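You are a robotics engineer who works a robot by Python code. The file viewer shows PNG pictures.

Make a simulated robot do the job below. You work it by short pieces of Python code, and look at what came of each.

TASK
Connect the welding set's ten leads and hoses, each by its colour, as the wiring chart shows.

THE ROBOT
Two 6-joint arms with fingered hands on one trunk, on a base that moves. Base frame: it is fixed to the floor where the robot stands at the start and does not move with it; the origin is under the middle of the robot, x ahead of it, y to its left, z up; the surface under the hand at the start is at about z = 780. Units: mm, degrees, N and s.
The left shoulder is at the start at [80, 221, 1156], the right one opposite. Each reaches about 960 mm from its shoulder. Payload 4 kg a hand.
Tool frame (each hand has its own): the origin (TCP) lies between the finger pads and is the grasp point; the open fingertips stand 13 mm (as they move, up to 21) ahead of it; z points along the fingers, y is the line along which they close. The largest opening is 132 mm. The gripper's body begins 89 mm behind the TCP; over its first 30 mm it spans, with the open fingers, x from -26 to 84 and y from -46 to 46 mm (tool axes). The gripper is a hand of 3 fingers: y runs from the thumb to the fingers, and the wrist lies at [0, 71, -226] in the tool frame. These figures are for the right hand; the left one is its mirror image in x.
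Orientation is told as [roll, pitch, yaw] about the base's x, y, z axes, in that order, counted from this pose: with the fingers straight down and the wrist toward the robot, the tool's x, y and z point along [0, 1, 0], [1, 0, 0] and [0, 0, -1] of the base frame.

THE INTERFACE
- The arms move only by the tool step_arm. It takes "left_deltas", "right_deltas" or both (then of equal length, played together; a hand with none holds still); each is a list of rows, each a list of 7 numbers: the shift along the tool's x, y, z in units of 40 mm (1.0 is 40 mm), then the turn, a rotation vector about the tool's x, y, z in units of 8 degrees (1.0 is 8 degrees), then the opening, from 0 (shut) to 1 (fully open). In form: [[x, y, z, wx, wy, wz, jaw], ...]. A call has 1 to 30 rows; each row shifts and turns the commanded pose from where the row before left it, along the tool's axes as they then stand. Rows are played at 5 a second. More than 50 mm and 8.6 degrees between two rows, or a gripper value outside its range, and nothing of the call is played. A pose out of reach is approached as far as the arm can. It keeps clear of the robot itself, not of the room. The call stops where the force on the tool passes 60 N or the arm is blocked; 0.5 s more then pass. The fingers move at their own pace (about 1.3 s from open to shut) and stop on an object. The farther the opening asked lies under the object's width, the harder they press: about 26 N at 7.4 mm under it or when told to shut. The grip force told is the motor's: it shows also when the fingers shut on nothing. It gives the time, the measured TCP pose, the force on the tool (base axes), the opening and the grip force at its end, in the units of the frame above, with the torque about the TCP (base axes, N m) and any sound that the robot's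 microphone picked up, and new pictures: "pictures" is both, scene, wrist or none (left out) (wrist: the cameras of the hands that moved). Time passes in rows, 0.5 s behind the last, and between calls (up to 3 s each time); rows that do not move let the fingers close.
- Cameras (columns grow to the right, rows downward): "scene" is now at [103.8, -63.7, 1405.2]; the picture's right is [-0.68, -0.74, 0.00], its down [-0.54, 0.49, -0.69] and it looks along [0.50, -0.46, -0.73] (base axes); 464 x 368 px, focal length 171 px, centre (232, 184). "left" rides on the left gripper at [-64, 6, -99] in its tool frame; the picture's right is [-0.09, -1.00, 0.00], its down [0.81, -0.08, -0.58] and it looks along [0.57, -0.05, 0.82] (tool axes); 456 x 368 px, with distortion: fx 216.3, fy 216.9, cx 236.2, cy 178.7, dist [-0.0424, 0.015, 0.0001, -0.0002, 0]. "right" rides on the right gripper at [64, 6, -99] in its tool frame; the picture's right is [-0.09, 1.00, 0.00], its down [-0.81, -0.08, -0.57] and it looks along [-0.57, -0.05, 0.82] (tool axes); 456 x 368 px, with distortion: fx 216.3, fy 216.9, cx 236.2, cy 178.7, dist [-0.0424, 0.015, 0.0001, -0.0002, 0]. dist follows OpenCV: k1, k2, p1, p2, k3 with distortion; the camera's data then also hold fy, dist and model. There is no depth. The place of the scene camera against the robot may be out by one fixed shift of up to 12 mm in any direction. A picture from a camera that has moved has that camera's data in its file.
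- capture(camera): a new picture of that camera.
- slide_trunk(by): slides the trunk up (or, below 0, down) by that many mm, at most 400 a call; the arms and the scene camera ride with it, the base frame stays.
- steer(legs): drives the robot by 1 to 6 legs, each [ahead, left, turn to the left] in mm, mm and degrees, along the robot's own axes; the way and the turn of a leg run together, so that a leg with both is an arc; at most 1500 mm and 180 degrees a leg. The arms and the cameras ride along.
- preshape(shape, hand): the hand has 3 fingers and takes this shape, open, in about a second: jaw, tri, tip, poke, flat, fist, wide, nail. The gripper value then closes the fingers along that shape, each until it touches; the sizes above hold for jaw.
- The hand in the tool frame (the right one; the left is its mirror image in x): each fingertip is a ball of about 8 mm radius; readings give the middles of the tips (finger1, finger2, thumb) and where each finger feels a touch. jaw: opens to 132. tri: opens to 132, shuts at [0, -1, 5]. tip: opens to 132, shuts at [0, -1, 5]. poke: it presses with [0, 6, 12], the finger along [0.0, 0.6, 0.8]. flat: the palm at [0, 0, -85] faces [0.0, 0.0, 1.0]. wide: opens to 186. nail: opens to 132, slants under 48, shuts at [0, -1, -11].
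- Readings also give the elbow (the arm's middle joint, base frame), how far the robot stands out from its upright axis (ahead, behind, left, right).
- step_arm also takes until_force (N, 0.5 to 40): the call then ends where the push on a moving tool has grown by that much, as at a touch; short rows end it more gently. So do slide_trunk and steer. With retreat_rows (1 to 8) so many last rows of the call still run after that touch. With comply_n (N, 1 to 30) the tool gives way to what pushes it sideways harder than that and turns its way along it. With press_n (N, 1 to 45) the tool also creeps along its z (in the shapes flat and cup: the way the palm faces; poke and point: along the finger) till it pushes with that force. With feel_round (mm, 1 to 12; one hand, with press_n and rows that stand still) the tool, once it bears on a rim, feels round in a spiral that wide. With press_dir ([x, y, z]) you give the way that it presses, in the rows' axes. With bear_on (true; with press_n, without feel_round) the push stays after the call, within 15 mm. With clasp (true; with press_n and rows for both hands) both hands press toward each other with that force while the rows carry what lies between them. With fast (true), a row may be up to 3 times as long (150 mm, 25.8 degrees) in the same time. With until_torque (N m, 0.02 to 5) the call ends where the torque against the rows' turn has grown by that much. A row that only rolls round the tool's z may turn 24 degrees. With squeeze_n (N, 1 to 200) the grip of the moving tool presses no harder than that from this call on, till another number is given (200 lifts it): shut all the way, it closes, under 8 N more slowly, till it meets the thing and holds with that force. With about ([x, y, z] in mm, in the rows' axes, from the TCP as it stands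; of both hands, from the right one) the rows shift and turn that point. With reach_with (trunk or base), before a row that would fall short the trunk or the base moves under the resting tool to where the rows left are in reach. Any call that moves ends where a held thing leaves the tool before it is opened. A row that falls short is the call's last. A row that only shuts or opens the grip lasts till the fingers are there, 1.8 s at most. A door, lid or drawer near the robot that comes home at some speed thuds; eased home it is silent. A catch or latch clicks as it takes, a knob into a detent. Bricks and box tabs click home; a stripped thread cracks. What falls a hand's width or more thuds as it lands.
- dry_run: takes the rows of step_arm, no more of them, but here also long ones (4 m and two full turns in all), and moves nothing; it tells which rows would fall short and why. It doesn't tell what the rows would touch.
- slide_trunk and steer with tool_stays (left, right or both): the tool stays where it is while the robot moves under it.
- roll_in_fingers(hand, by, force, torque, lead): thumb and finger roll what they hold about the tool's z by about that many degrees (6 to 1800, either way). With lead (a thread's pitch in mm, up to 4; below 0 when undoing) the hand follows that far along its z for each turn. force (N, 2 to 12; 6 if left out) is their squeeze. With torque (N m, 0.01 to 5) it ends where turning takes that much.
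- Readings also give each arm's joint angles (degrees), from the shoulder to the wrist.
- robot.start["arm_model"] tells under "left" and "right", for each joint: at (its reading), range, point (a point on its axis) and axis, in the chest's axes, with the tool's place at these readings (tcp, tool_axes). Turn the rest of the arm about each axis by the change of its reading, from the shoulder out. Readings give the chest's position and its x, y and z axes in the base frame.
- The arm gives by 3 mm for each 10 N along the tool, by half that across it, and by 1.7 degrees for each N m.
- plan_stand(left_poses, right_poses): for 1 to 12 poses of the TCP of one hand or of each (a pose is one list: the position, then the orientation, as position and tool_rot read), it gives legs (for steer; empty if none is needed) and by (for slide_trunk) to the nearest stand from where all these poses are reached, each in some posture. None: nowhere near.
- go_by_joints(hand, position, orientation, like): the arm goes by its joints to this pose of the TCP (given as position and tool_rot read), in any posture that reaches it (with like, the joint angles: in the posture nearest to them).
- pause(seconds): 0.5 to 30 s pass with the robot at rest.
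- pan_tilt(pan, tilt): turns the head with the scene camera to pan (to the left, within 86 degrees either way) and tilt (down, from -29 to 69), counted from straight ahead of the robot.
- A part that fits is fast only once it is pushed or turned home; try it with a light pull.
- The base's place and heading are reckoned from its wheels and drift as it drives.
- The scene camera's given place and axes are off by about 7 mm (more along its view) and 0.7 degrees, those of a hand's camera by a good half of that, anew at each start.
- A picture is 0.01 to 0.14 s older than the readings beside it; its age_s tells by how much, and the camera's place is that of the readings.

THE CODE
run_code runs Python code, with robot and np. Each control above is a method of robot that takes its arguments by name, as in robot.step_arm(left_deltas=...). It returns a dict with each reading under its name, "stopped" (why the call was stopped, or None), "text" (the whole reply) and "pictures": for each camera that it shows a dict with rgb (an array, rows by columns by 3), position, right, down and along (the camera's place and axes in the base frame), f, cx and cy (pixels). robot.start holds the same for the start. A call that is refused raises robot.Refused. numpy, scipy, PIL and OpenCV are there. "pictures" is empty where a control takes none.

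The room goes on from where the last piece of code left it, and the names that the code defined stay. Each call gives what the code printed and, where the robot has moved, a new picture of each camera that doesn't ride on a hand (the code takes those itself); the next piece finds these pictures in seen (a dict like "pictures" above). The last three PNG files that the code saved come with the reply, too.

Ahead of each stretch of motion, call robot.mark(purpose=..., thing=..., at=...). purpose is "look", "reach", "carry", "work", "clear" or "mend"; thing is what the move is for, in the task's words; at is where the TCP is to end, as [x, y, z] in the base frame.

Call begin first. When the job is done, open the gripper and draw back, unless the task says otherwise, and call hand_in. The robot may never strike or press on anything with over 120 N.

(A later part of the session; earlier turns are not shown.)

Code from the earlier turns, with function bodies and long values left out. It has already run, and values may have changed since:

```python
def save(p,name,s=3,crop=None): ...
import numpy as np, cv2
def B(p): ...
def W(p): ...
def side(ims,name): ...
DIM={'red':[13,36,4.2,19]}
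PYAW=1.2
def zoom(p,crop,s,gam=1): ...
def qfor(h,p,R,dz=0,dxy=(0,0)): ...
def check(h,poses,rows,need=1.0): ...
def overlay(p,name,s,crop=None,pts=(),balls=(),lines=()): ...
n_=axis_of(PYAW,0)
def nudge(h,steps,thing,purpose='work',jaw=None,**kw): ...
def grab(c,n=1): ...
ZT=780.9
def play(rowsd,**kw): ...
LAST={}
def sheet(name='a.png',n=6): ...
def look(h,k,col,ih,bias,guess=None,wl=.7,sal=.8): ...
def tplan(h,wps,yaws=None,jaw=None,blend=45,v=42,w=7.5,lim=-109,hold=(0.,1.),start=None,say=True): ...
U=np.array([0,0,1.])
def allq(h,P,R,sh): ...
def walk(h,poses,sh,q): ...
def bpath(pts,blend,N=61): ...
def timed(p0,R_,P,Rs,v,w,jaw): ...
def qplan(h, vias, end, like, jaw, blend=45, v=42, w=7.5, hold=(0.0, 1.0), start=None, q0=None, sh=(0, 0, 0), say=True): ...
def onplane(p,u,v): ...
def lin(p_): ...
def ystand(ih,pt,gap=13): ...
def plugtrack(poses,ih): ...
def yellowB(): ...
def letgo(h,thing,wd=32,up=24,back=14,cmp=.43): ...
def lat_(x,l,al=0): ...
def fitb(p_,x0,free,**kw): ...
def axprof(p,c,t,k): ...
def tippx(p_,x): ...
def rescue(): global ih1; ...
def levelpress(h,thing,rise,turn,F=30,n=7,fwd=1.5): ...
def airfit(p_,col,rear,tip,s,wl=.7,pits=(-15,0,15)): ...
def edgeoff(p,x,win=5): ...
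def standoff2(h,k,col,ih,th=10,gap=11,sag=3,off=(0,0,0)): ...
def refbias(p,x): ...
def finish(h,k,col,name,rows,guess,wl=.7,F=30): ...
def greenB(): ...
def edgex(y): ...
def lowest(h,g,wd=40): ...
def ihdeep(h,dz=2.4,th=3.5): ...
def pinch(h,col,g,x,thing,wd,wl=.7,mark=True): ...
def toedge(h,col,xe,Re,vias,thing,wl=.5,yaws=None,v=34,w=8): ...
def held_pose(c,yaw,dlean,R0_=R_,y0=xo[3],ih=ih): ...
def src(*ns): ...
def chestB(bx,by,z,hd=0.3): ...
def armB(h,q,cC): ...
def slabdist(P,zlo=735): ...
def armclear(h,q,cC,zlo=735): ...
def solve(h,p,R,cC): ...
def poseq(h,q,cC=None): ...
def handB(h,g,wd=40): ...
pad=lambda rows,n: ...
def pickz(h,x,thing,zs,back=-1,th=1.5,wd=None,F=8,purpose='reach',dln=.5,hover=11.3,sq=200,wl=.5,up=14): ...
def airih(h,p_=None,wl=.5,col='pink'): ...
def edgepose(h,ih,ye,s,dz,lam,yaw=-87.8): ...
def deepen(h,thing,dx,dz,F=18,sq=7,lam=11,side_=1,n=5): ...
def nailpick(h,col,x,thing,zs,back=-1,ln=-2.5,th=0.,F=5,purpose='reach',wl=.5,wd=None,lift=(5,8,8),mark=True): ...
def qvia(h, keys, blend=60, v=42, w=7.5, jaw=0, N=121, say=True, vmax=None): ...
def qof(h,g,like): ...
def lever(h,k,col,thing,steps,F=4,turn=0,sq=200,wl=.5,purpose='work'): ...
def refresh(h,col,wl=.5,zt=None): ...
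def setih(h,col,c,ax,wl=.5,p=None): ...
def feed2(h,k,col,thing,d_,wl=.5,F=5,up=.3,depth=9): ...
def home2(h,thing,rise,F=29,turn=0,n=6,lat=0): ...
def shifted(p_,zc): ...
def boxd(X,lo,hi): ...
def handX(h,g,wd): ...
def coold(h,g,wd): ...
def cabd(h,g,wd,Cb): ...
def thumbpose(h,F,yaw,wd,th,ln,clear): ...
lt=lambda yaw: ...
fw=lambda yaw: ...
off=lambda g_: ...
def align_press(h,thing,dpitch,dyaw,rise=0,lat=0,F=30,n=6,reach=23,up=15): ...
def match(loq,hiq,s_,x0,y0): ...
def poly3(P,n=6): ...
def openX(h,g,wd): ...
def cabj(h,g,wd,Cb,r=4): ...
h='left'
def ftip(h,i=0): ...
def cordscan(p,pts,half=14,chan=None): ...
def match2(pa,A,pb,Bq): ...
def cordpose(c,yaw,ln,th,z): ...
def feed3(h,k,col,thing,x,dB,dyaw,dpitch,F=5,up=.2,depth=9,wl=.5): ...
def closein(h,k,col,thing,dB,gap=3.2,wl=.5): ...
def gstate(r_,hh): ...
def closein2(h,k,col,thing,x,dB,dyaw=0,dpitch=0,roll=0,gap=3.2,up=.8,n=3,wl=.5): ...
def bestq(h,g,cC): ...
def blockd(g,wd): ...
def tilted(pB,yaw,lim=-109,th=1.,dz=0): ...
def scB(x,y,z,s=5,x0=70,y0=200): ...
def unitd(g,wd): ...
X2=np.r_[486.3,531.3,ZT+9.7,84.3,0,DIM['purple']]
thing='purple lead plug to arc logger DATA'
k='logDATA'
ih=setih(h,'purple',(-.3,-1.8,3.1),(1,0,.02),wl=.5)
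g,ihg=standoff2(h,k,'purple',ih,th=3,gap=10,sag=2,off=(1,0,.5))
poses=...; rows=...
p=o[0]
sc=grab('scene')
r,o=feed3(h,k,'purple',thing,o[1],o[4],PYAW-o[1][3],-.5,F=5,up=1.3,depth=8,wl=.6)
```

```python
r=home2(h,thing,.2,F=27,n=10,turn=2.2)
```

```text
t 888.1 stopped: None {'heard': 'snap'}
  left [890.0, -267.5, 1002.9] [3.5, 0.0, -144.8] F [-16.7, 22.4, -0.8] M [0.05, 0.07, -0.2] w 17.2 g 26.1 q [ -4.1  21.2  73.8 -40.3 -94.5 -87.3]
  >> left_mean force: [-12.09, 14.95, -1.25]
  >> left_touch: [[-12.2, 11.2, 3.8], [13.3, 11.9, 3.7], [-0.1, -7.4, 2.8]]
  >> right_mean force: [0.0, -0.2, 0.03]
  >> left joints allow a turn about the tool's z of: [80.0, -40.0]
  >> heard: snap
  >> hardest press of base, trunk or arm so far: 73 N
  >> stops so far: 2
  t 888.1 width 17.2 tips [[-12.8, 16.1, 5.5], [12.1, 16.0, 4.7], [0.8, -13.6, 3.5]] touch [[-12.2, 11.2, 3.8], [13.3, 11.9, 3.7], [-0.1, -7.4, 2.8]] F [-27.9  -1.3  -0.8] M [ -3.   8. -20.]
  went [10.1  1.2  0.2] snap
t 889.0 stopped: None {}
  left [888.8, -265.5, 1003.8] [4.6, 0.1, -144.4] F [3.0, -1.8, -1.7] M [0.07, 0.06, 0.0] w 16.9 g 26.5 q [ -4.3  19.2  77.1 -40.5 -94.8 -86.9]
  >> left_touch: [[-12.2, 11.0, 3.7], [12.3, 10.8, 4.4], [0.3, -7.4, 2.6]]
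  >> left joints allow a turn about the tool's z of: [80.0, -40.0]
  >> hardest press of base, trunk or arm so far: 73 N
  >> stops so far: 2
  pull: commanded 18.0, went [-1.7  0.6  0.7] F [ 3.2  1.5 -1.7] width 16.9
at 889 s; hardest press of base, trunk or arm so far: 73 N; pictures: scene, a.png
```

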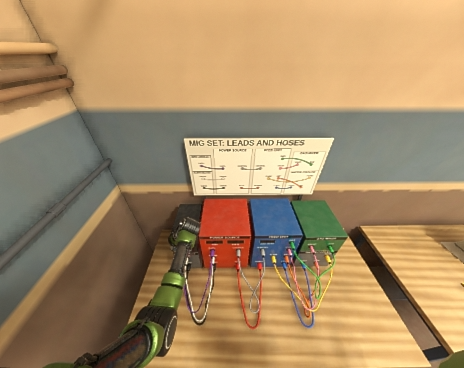

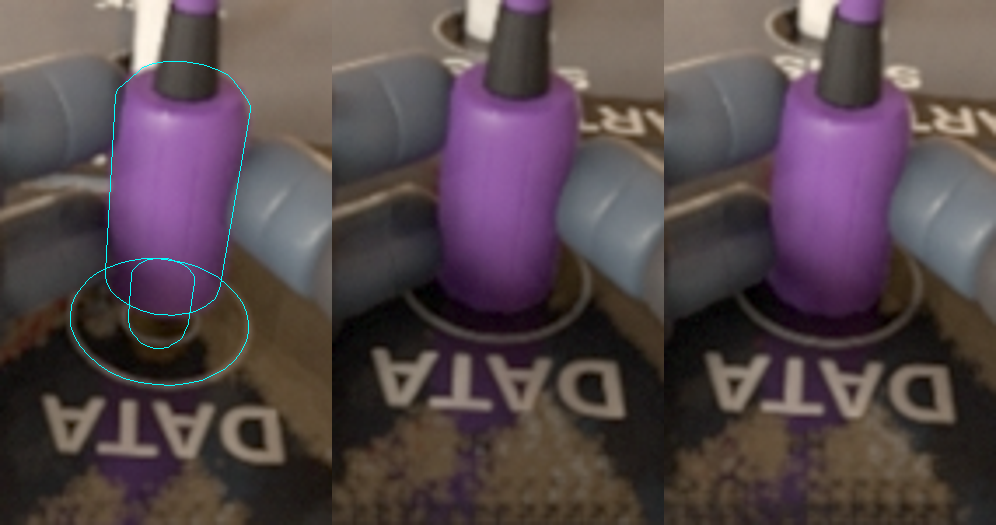

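```python
r=letgo(h,thing,wd=36,up=30,back=24)
gE=tilted([470,500,1120],-8,lim=-106)
poses,rows=tplan(h,[(W([610,420,1085]),None),gE],jaw=1.,v=40,lim=-110,blend=50); check(h,poses,rows,.5)
rows[0][6]=36/132
d=robot.dry_run(left_deltas=rows); print(d['text'][:60]); assert d['text'].startswith('every')
robot.mark(purpose='clear',thing='both hands, from the leads',at=gE[0].round().tolist())
r=play({h:rows,'right':[[0,0,0,0,0,0,1.]]*len(rows)}); print(r['stopped'],r['left_gripper_width'],r['right_gripper_width'],B(r['left_position']),B(r['right_position']))
p=grab(h); sc=grab('scene'); save(p,'a.png',2.5); zoom(sc,(160,130,360,335),6,.9).save('b.png')
```

```text
t 890.9 stopped: None {}
  left [874.2, -242.8, 1033.0] [4.8, 0.1, -144.2] F [-0.1, 0.7, 0.9] M [0.0, -0.02, 0.03] w 36.0 g 0.0 q [ -4.3  15.3  87.5 -41.1 -99.7 -91. ]
  >> left joints allow a turn about the tool's z of: [80.0, -20.0]
  >> hardest press of base, trunk or arm so far: 73 N
  >> stops so far: 2
  tilt 0 [  13.   -7.  129.  -37. -101. -126.] True
  max tilt 0 left margin 10.2 end q [  13.   -7.  129.  -37. -101. -126.]
every row is in reach
left fingertips at the last pose, as n
t 893.9 stopped: None {}
  left [851.4, -32.7, 1120.5] [0.9, -0.1, -154.1] F [-0.2, -0.8, -0.8] M [0.01, -0.01, -0.02] w 131.6 g 0.1 q [  12.6   -6.9  129.5  -37.4 -102.  -125.7]
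  right [-148.0, -431.0, 1066.4] [-34.0, -39.7, -45.3] F [0.0, 1.1, -0.5] M [0.01, 0.0, -0.02] w 131.6 g 0.1 q [ 92.3  -2.4 108.8   0.4 -80.4 -80.4]
  >> left joints allow a turn about the tool's z of: [50.0, -20.0]
  >> right joints allow a turn about the tool's z of: [70.0, -70.0]
  >> hardest press of base, trunk or arm so far: 73 N
  >> stops so far: 2
None 131.6 131.6 [ 468.5  496.3 1120.5] [ 239.8 -555.  1066.4]
at 894 s; hardest press of base, trunk or arm so far: 73 N; pictures: scene, a.png, b.png
```

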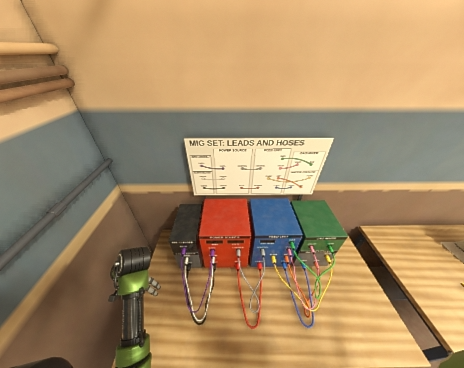

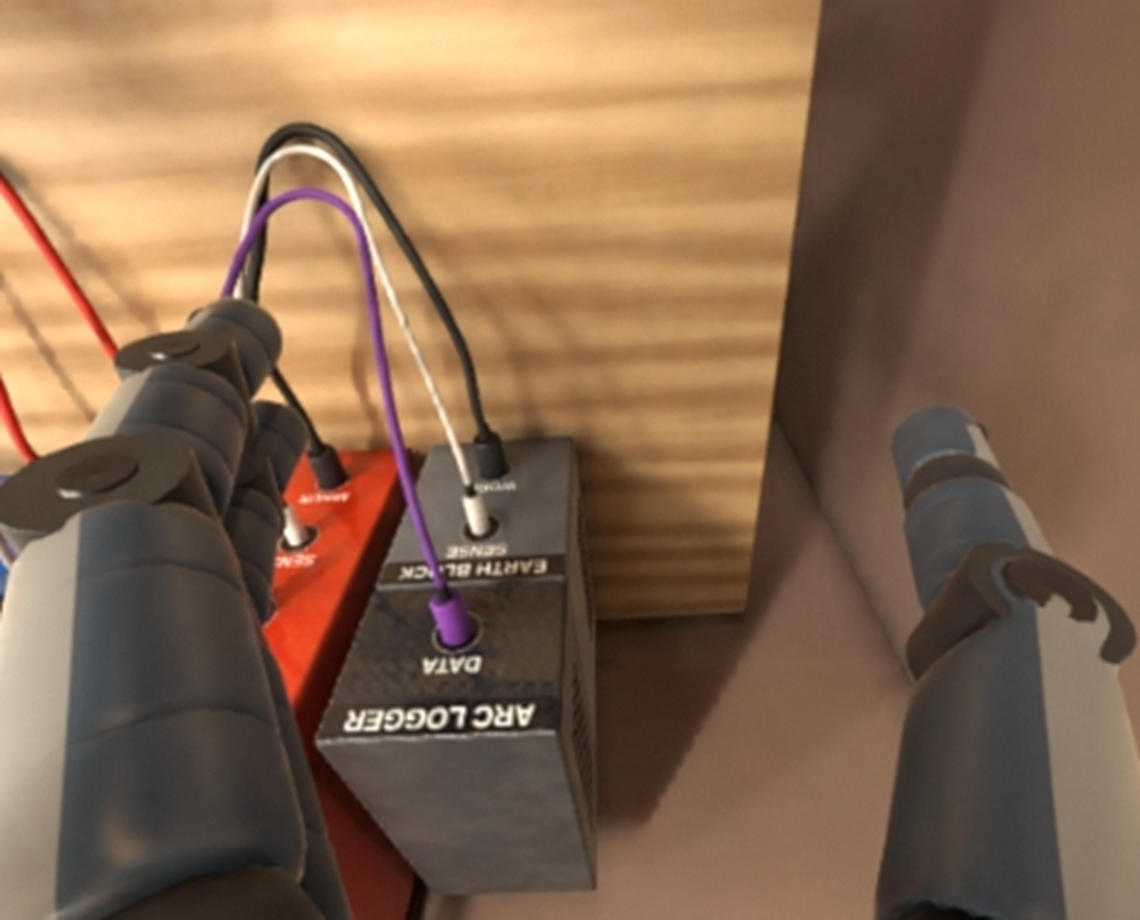

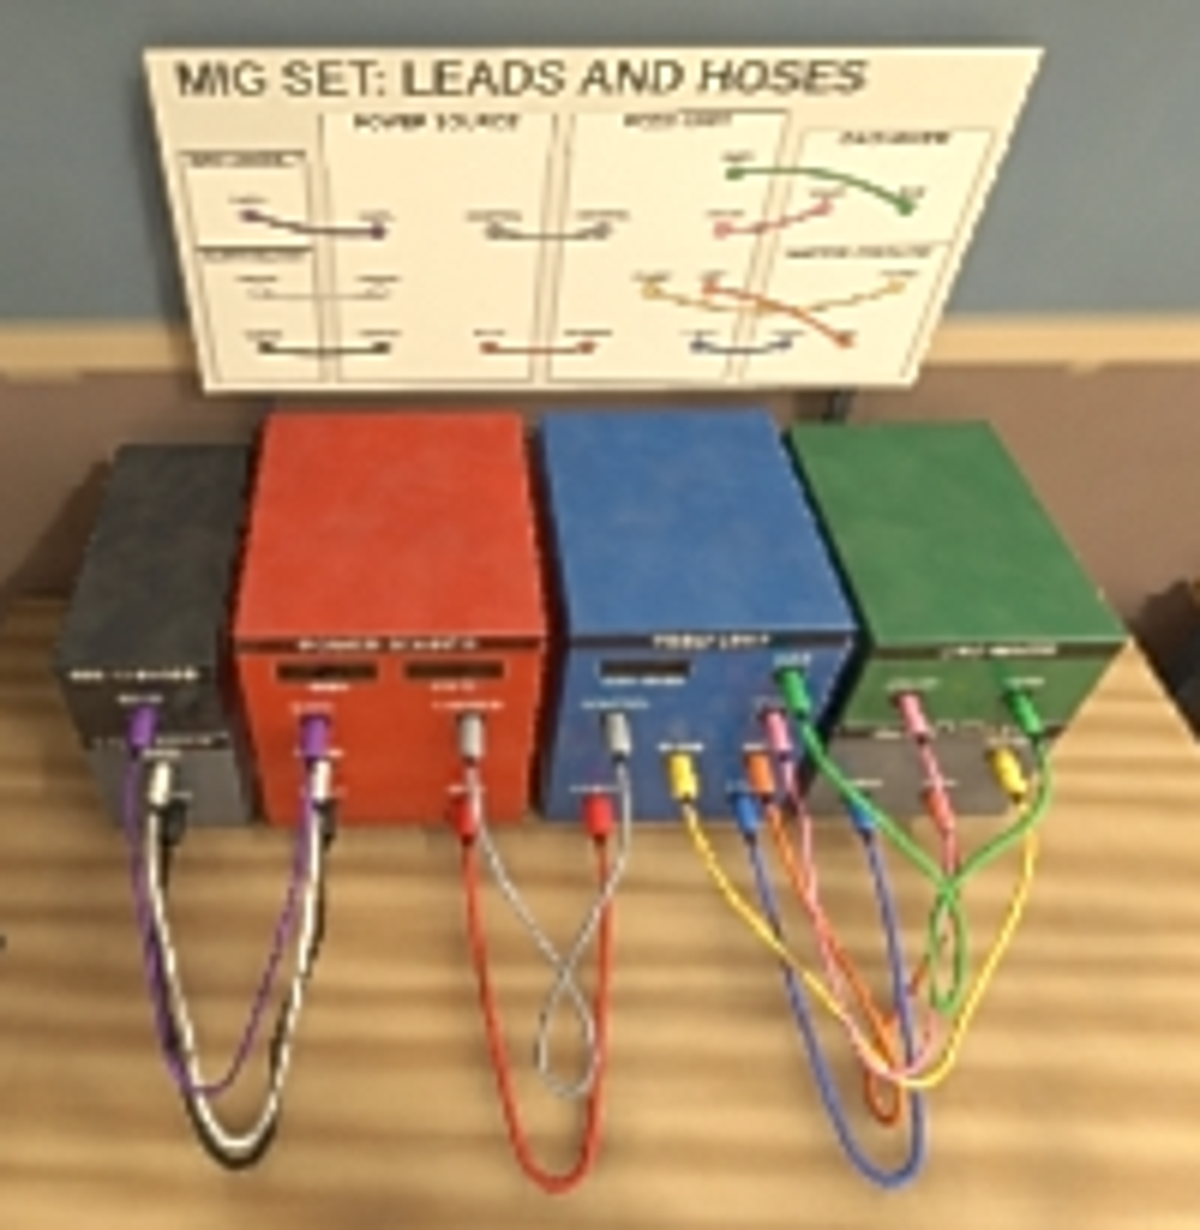

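```python
from PIL import Image
r = robot.capture(camera="scene")
im = Image.fromarray(r["pictures"]["scene"]["rgb"]).resize((1392,1104), Image.LANCZOS)
im.save("final_scene.png")
for c in ("left","right"):
    r = robot.capture(camera=c)
    Image.fromarray(r["pictures"][c]["rgb"]).resize((1140,920), Image.LANCZOS).save(f"final_{c}.png")
print(r["text"][:1500])
```

```text
taken
at 894 s; hardest press of base, trunk or arm so far: 73 N; pictures: final_scene.png, final_left.png, final_right.png
```

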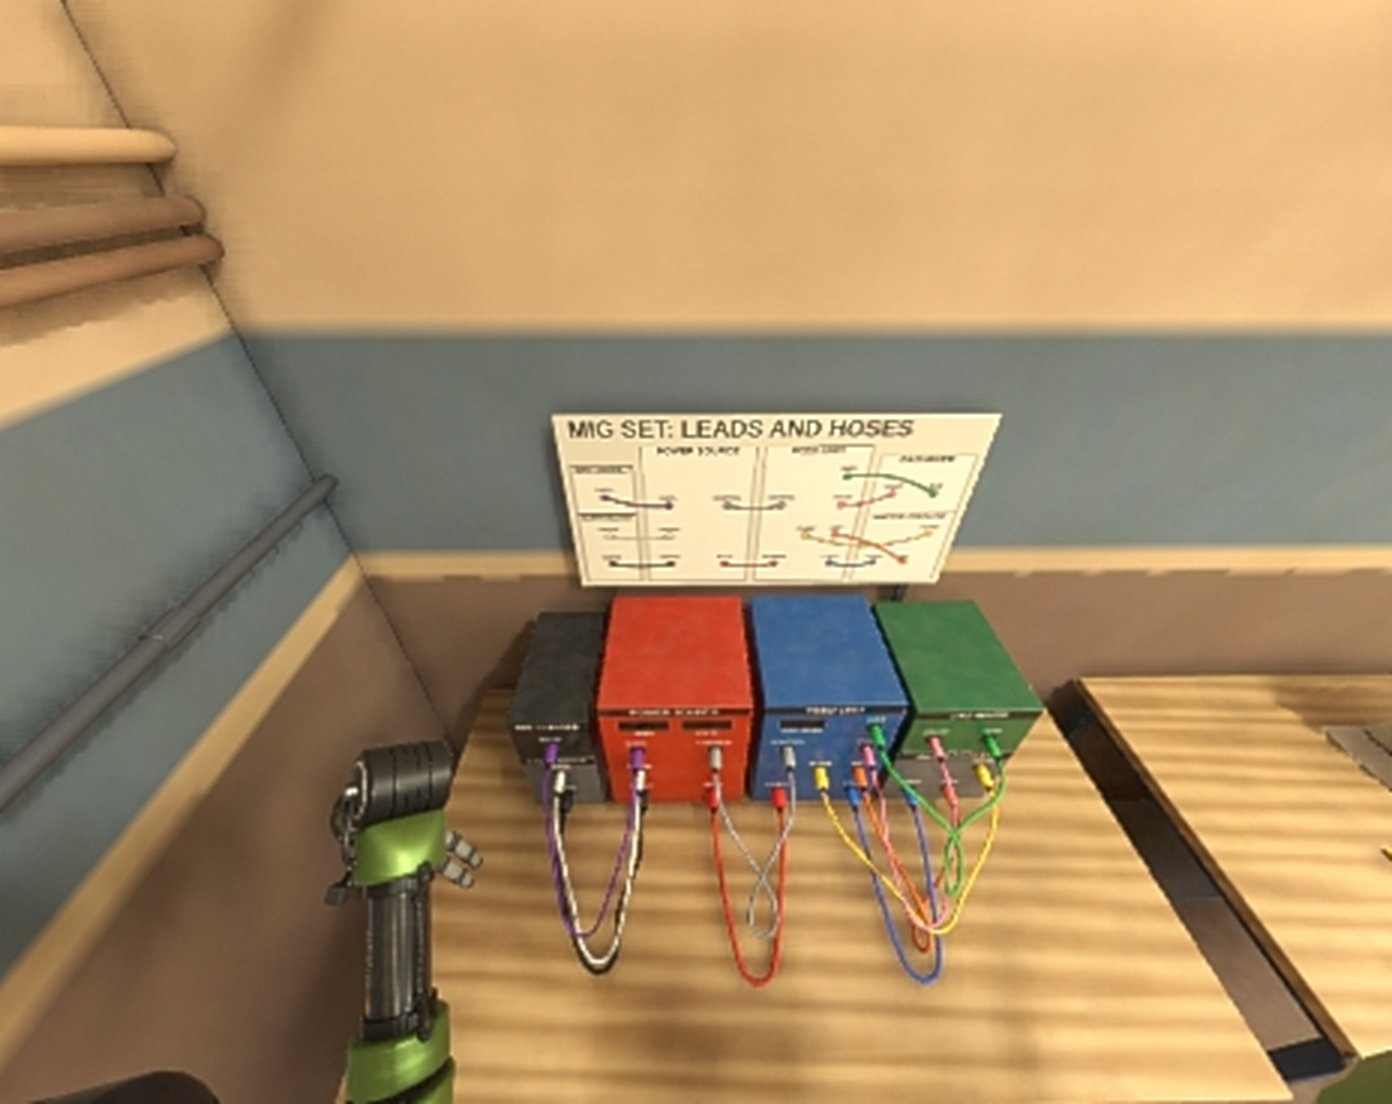

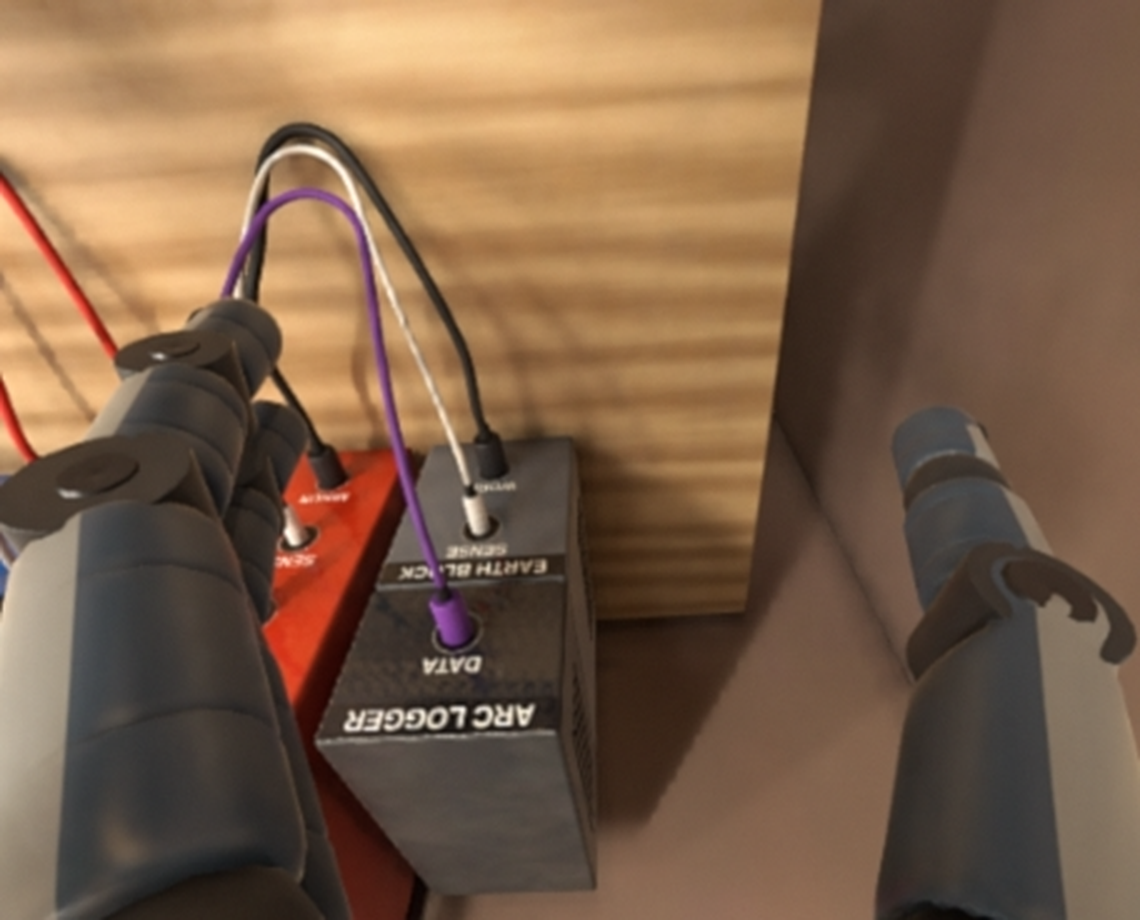

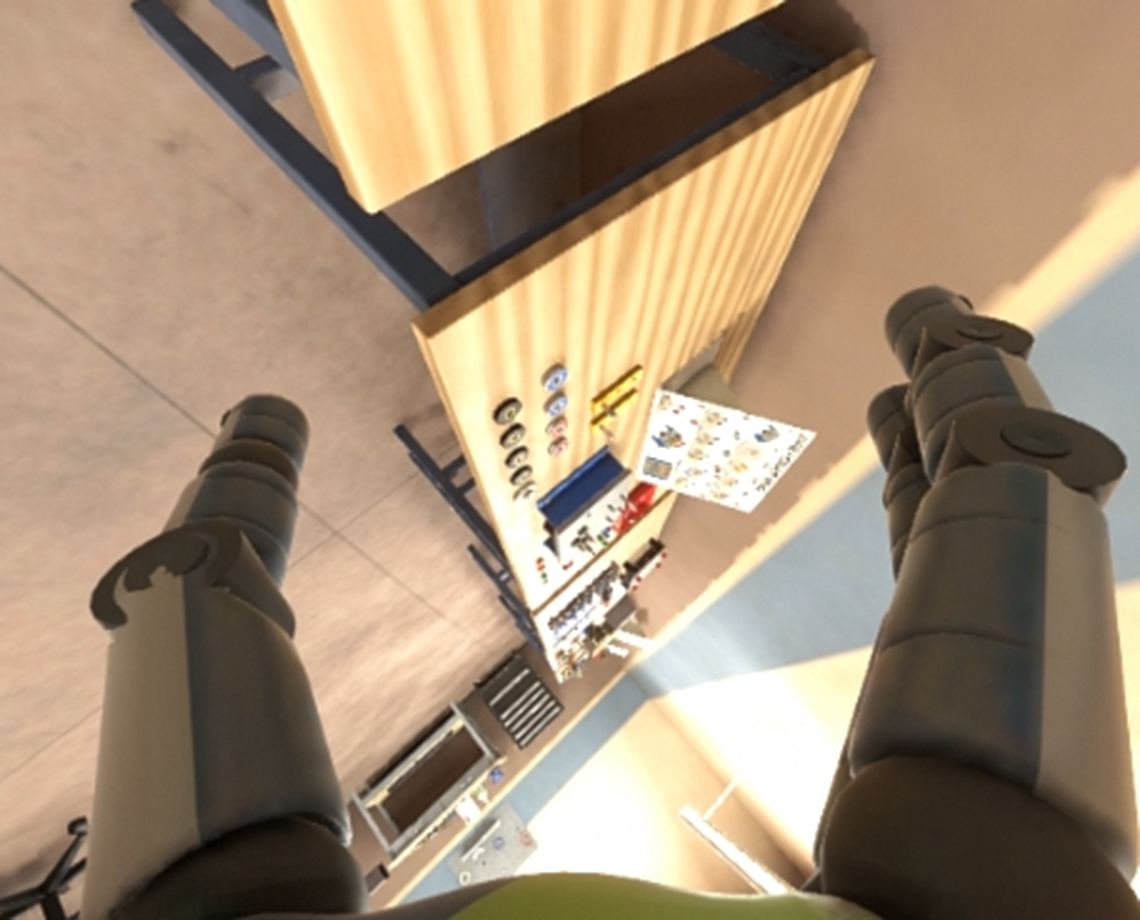

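Request:
hand_in()

```text
Handed in.
```

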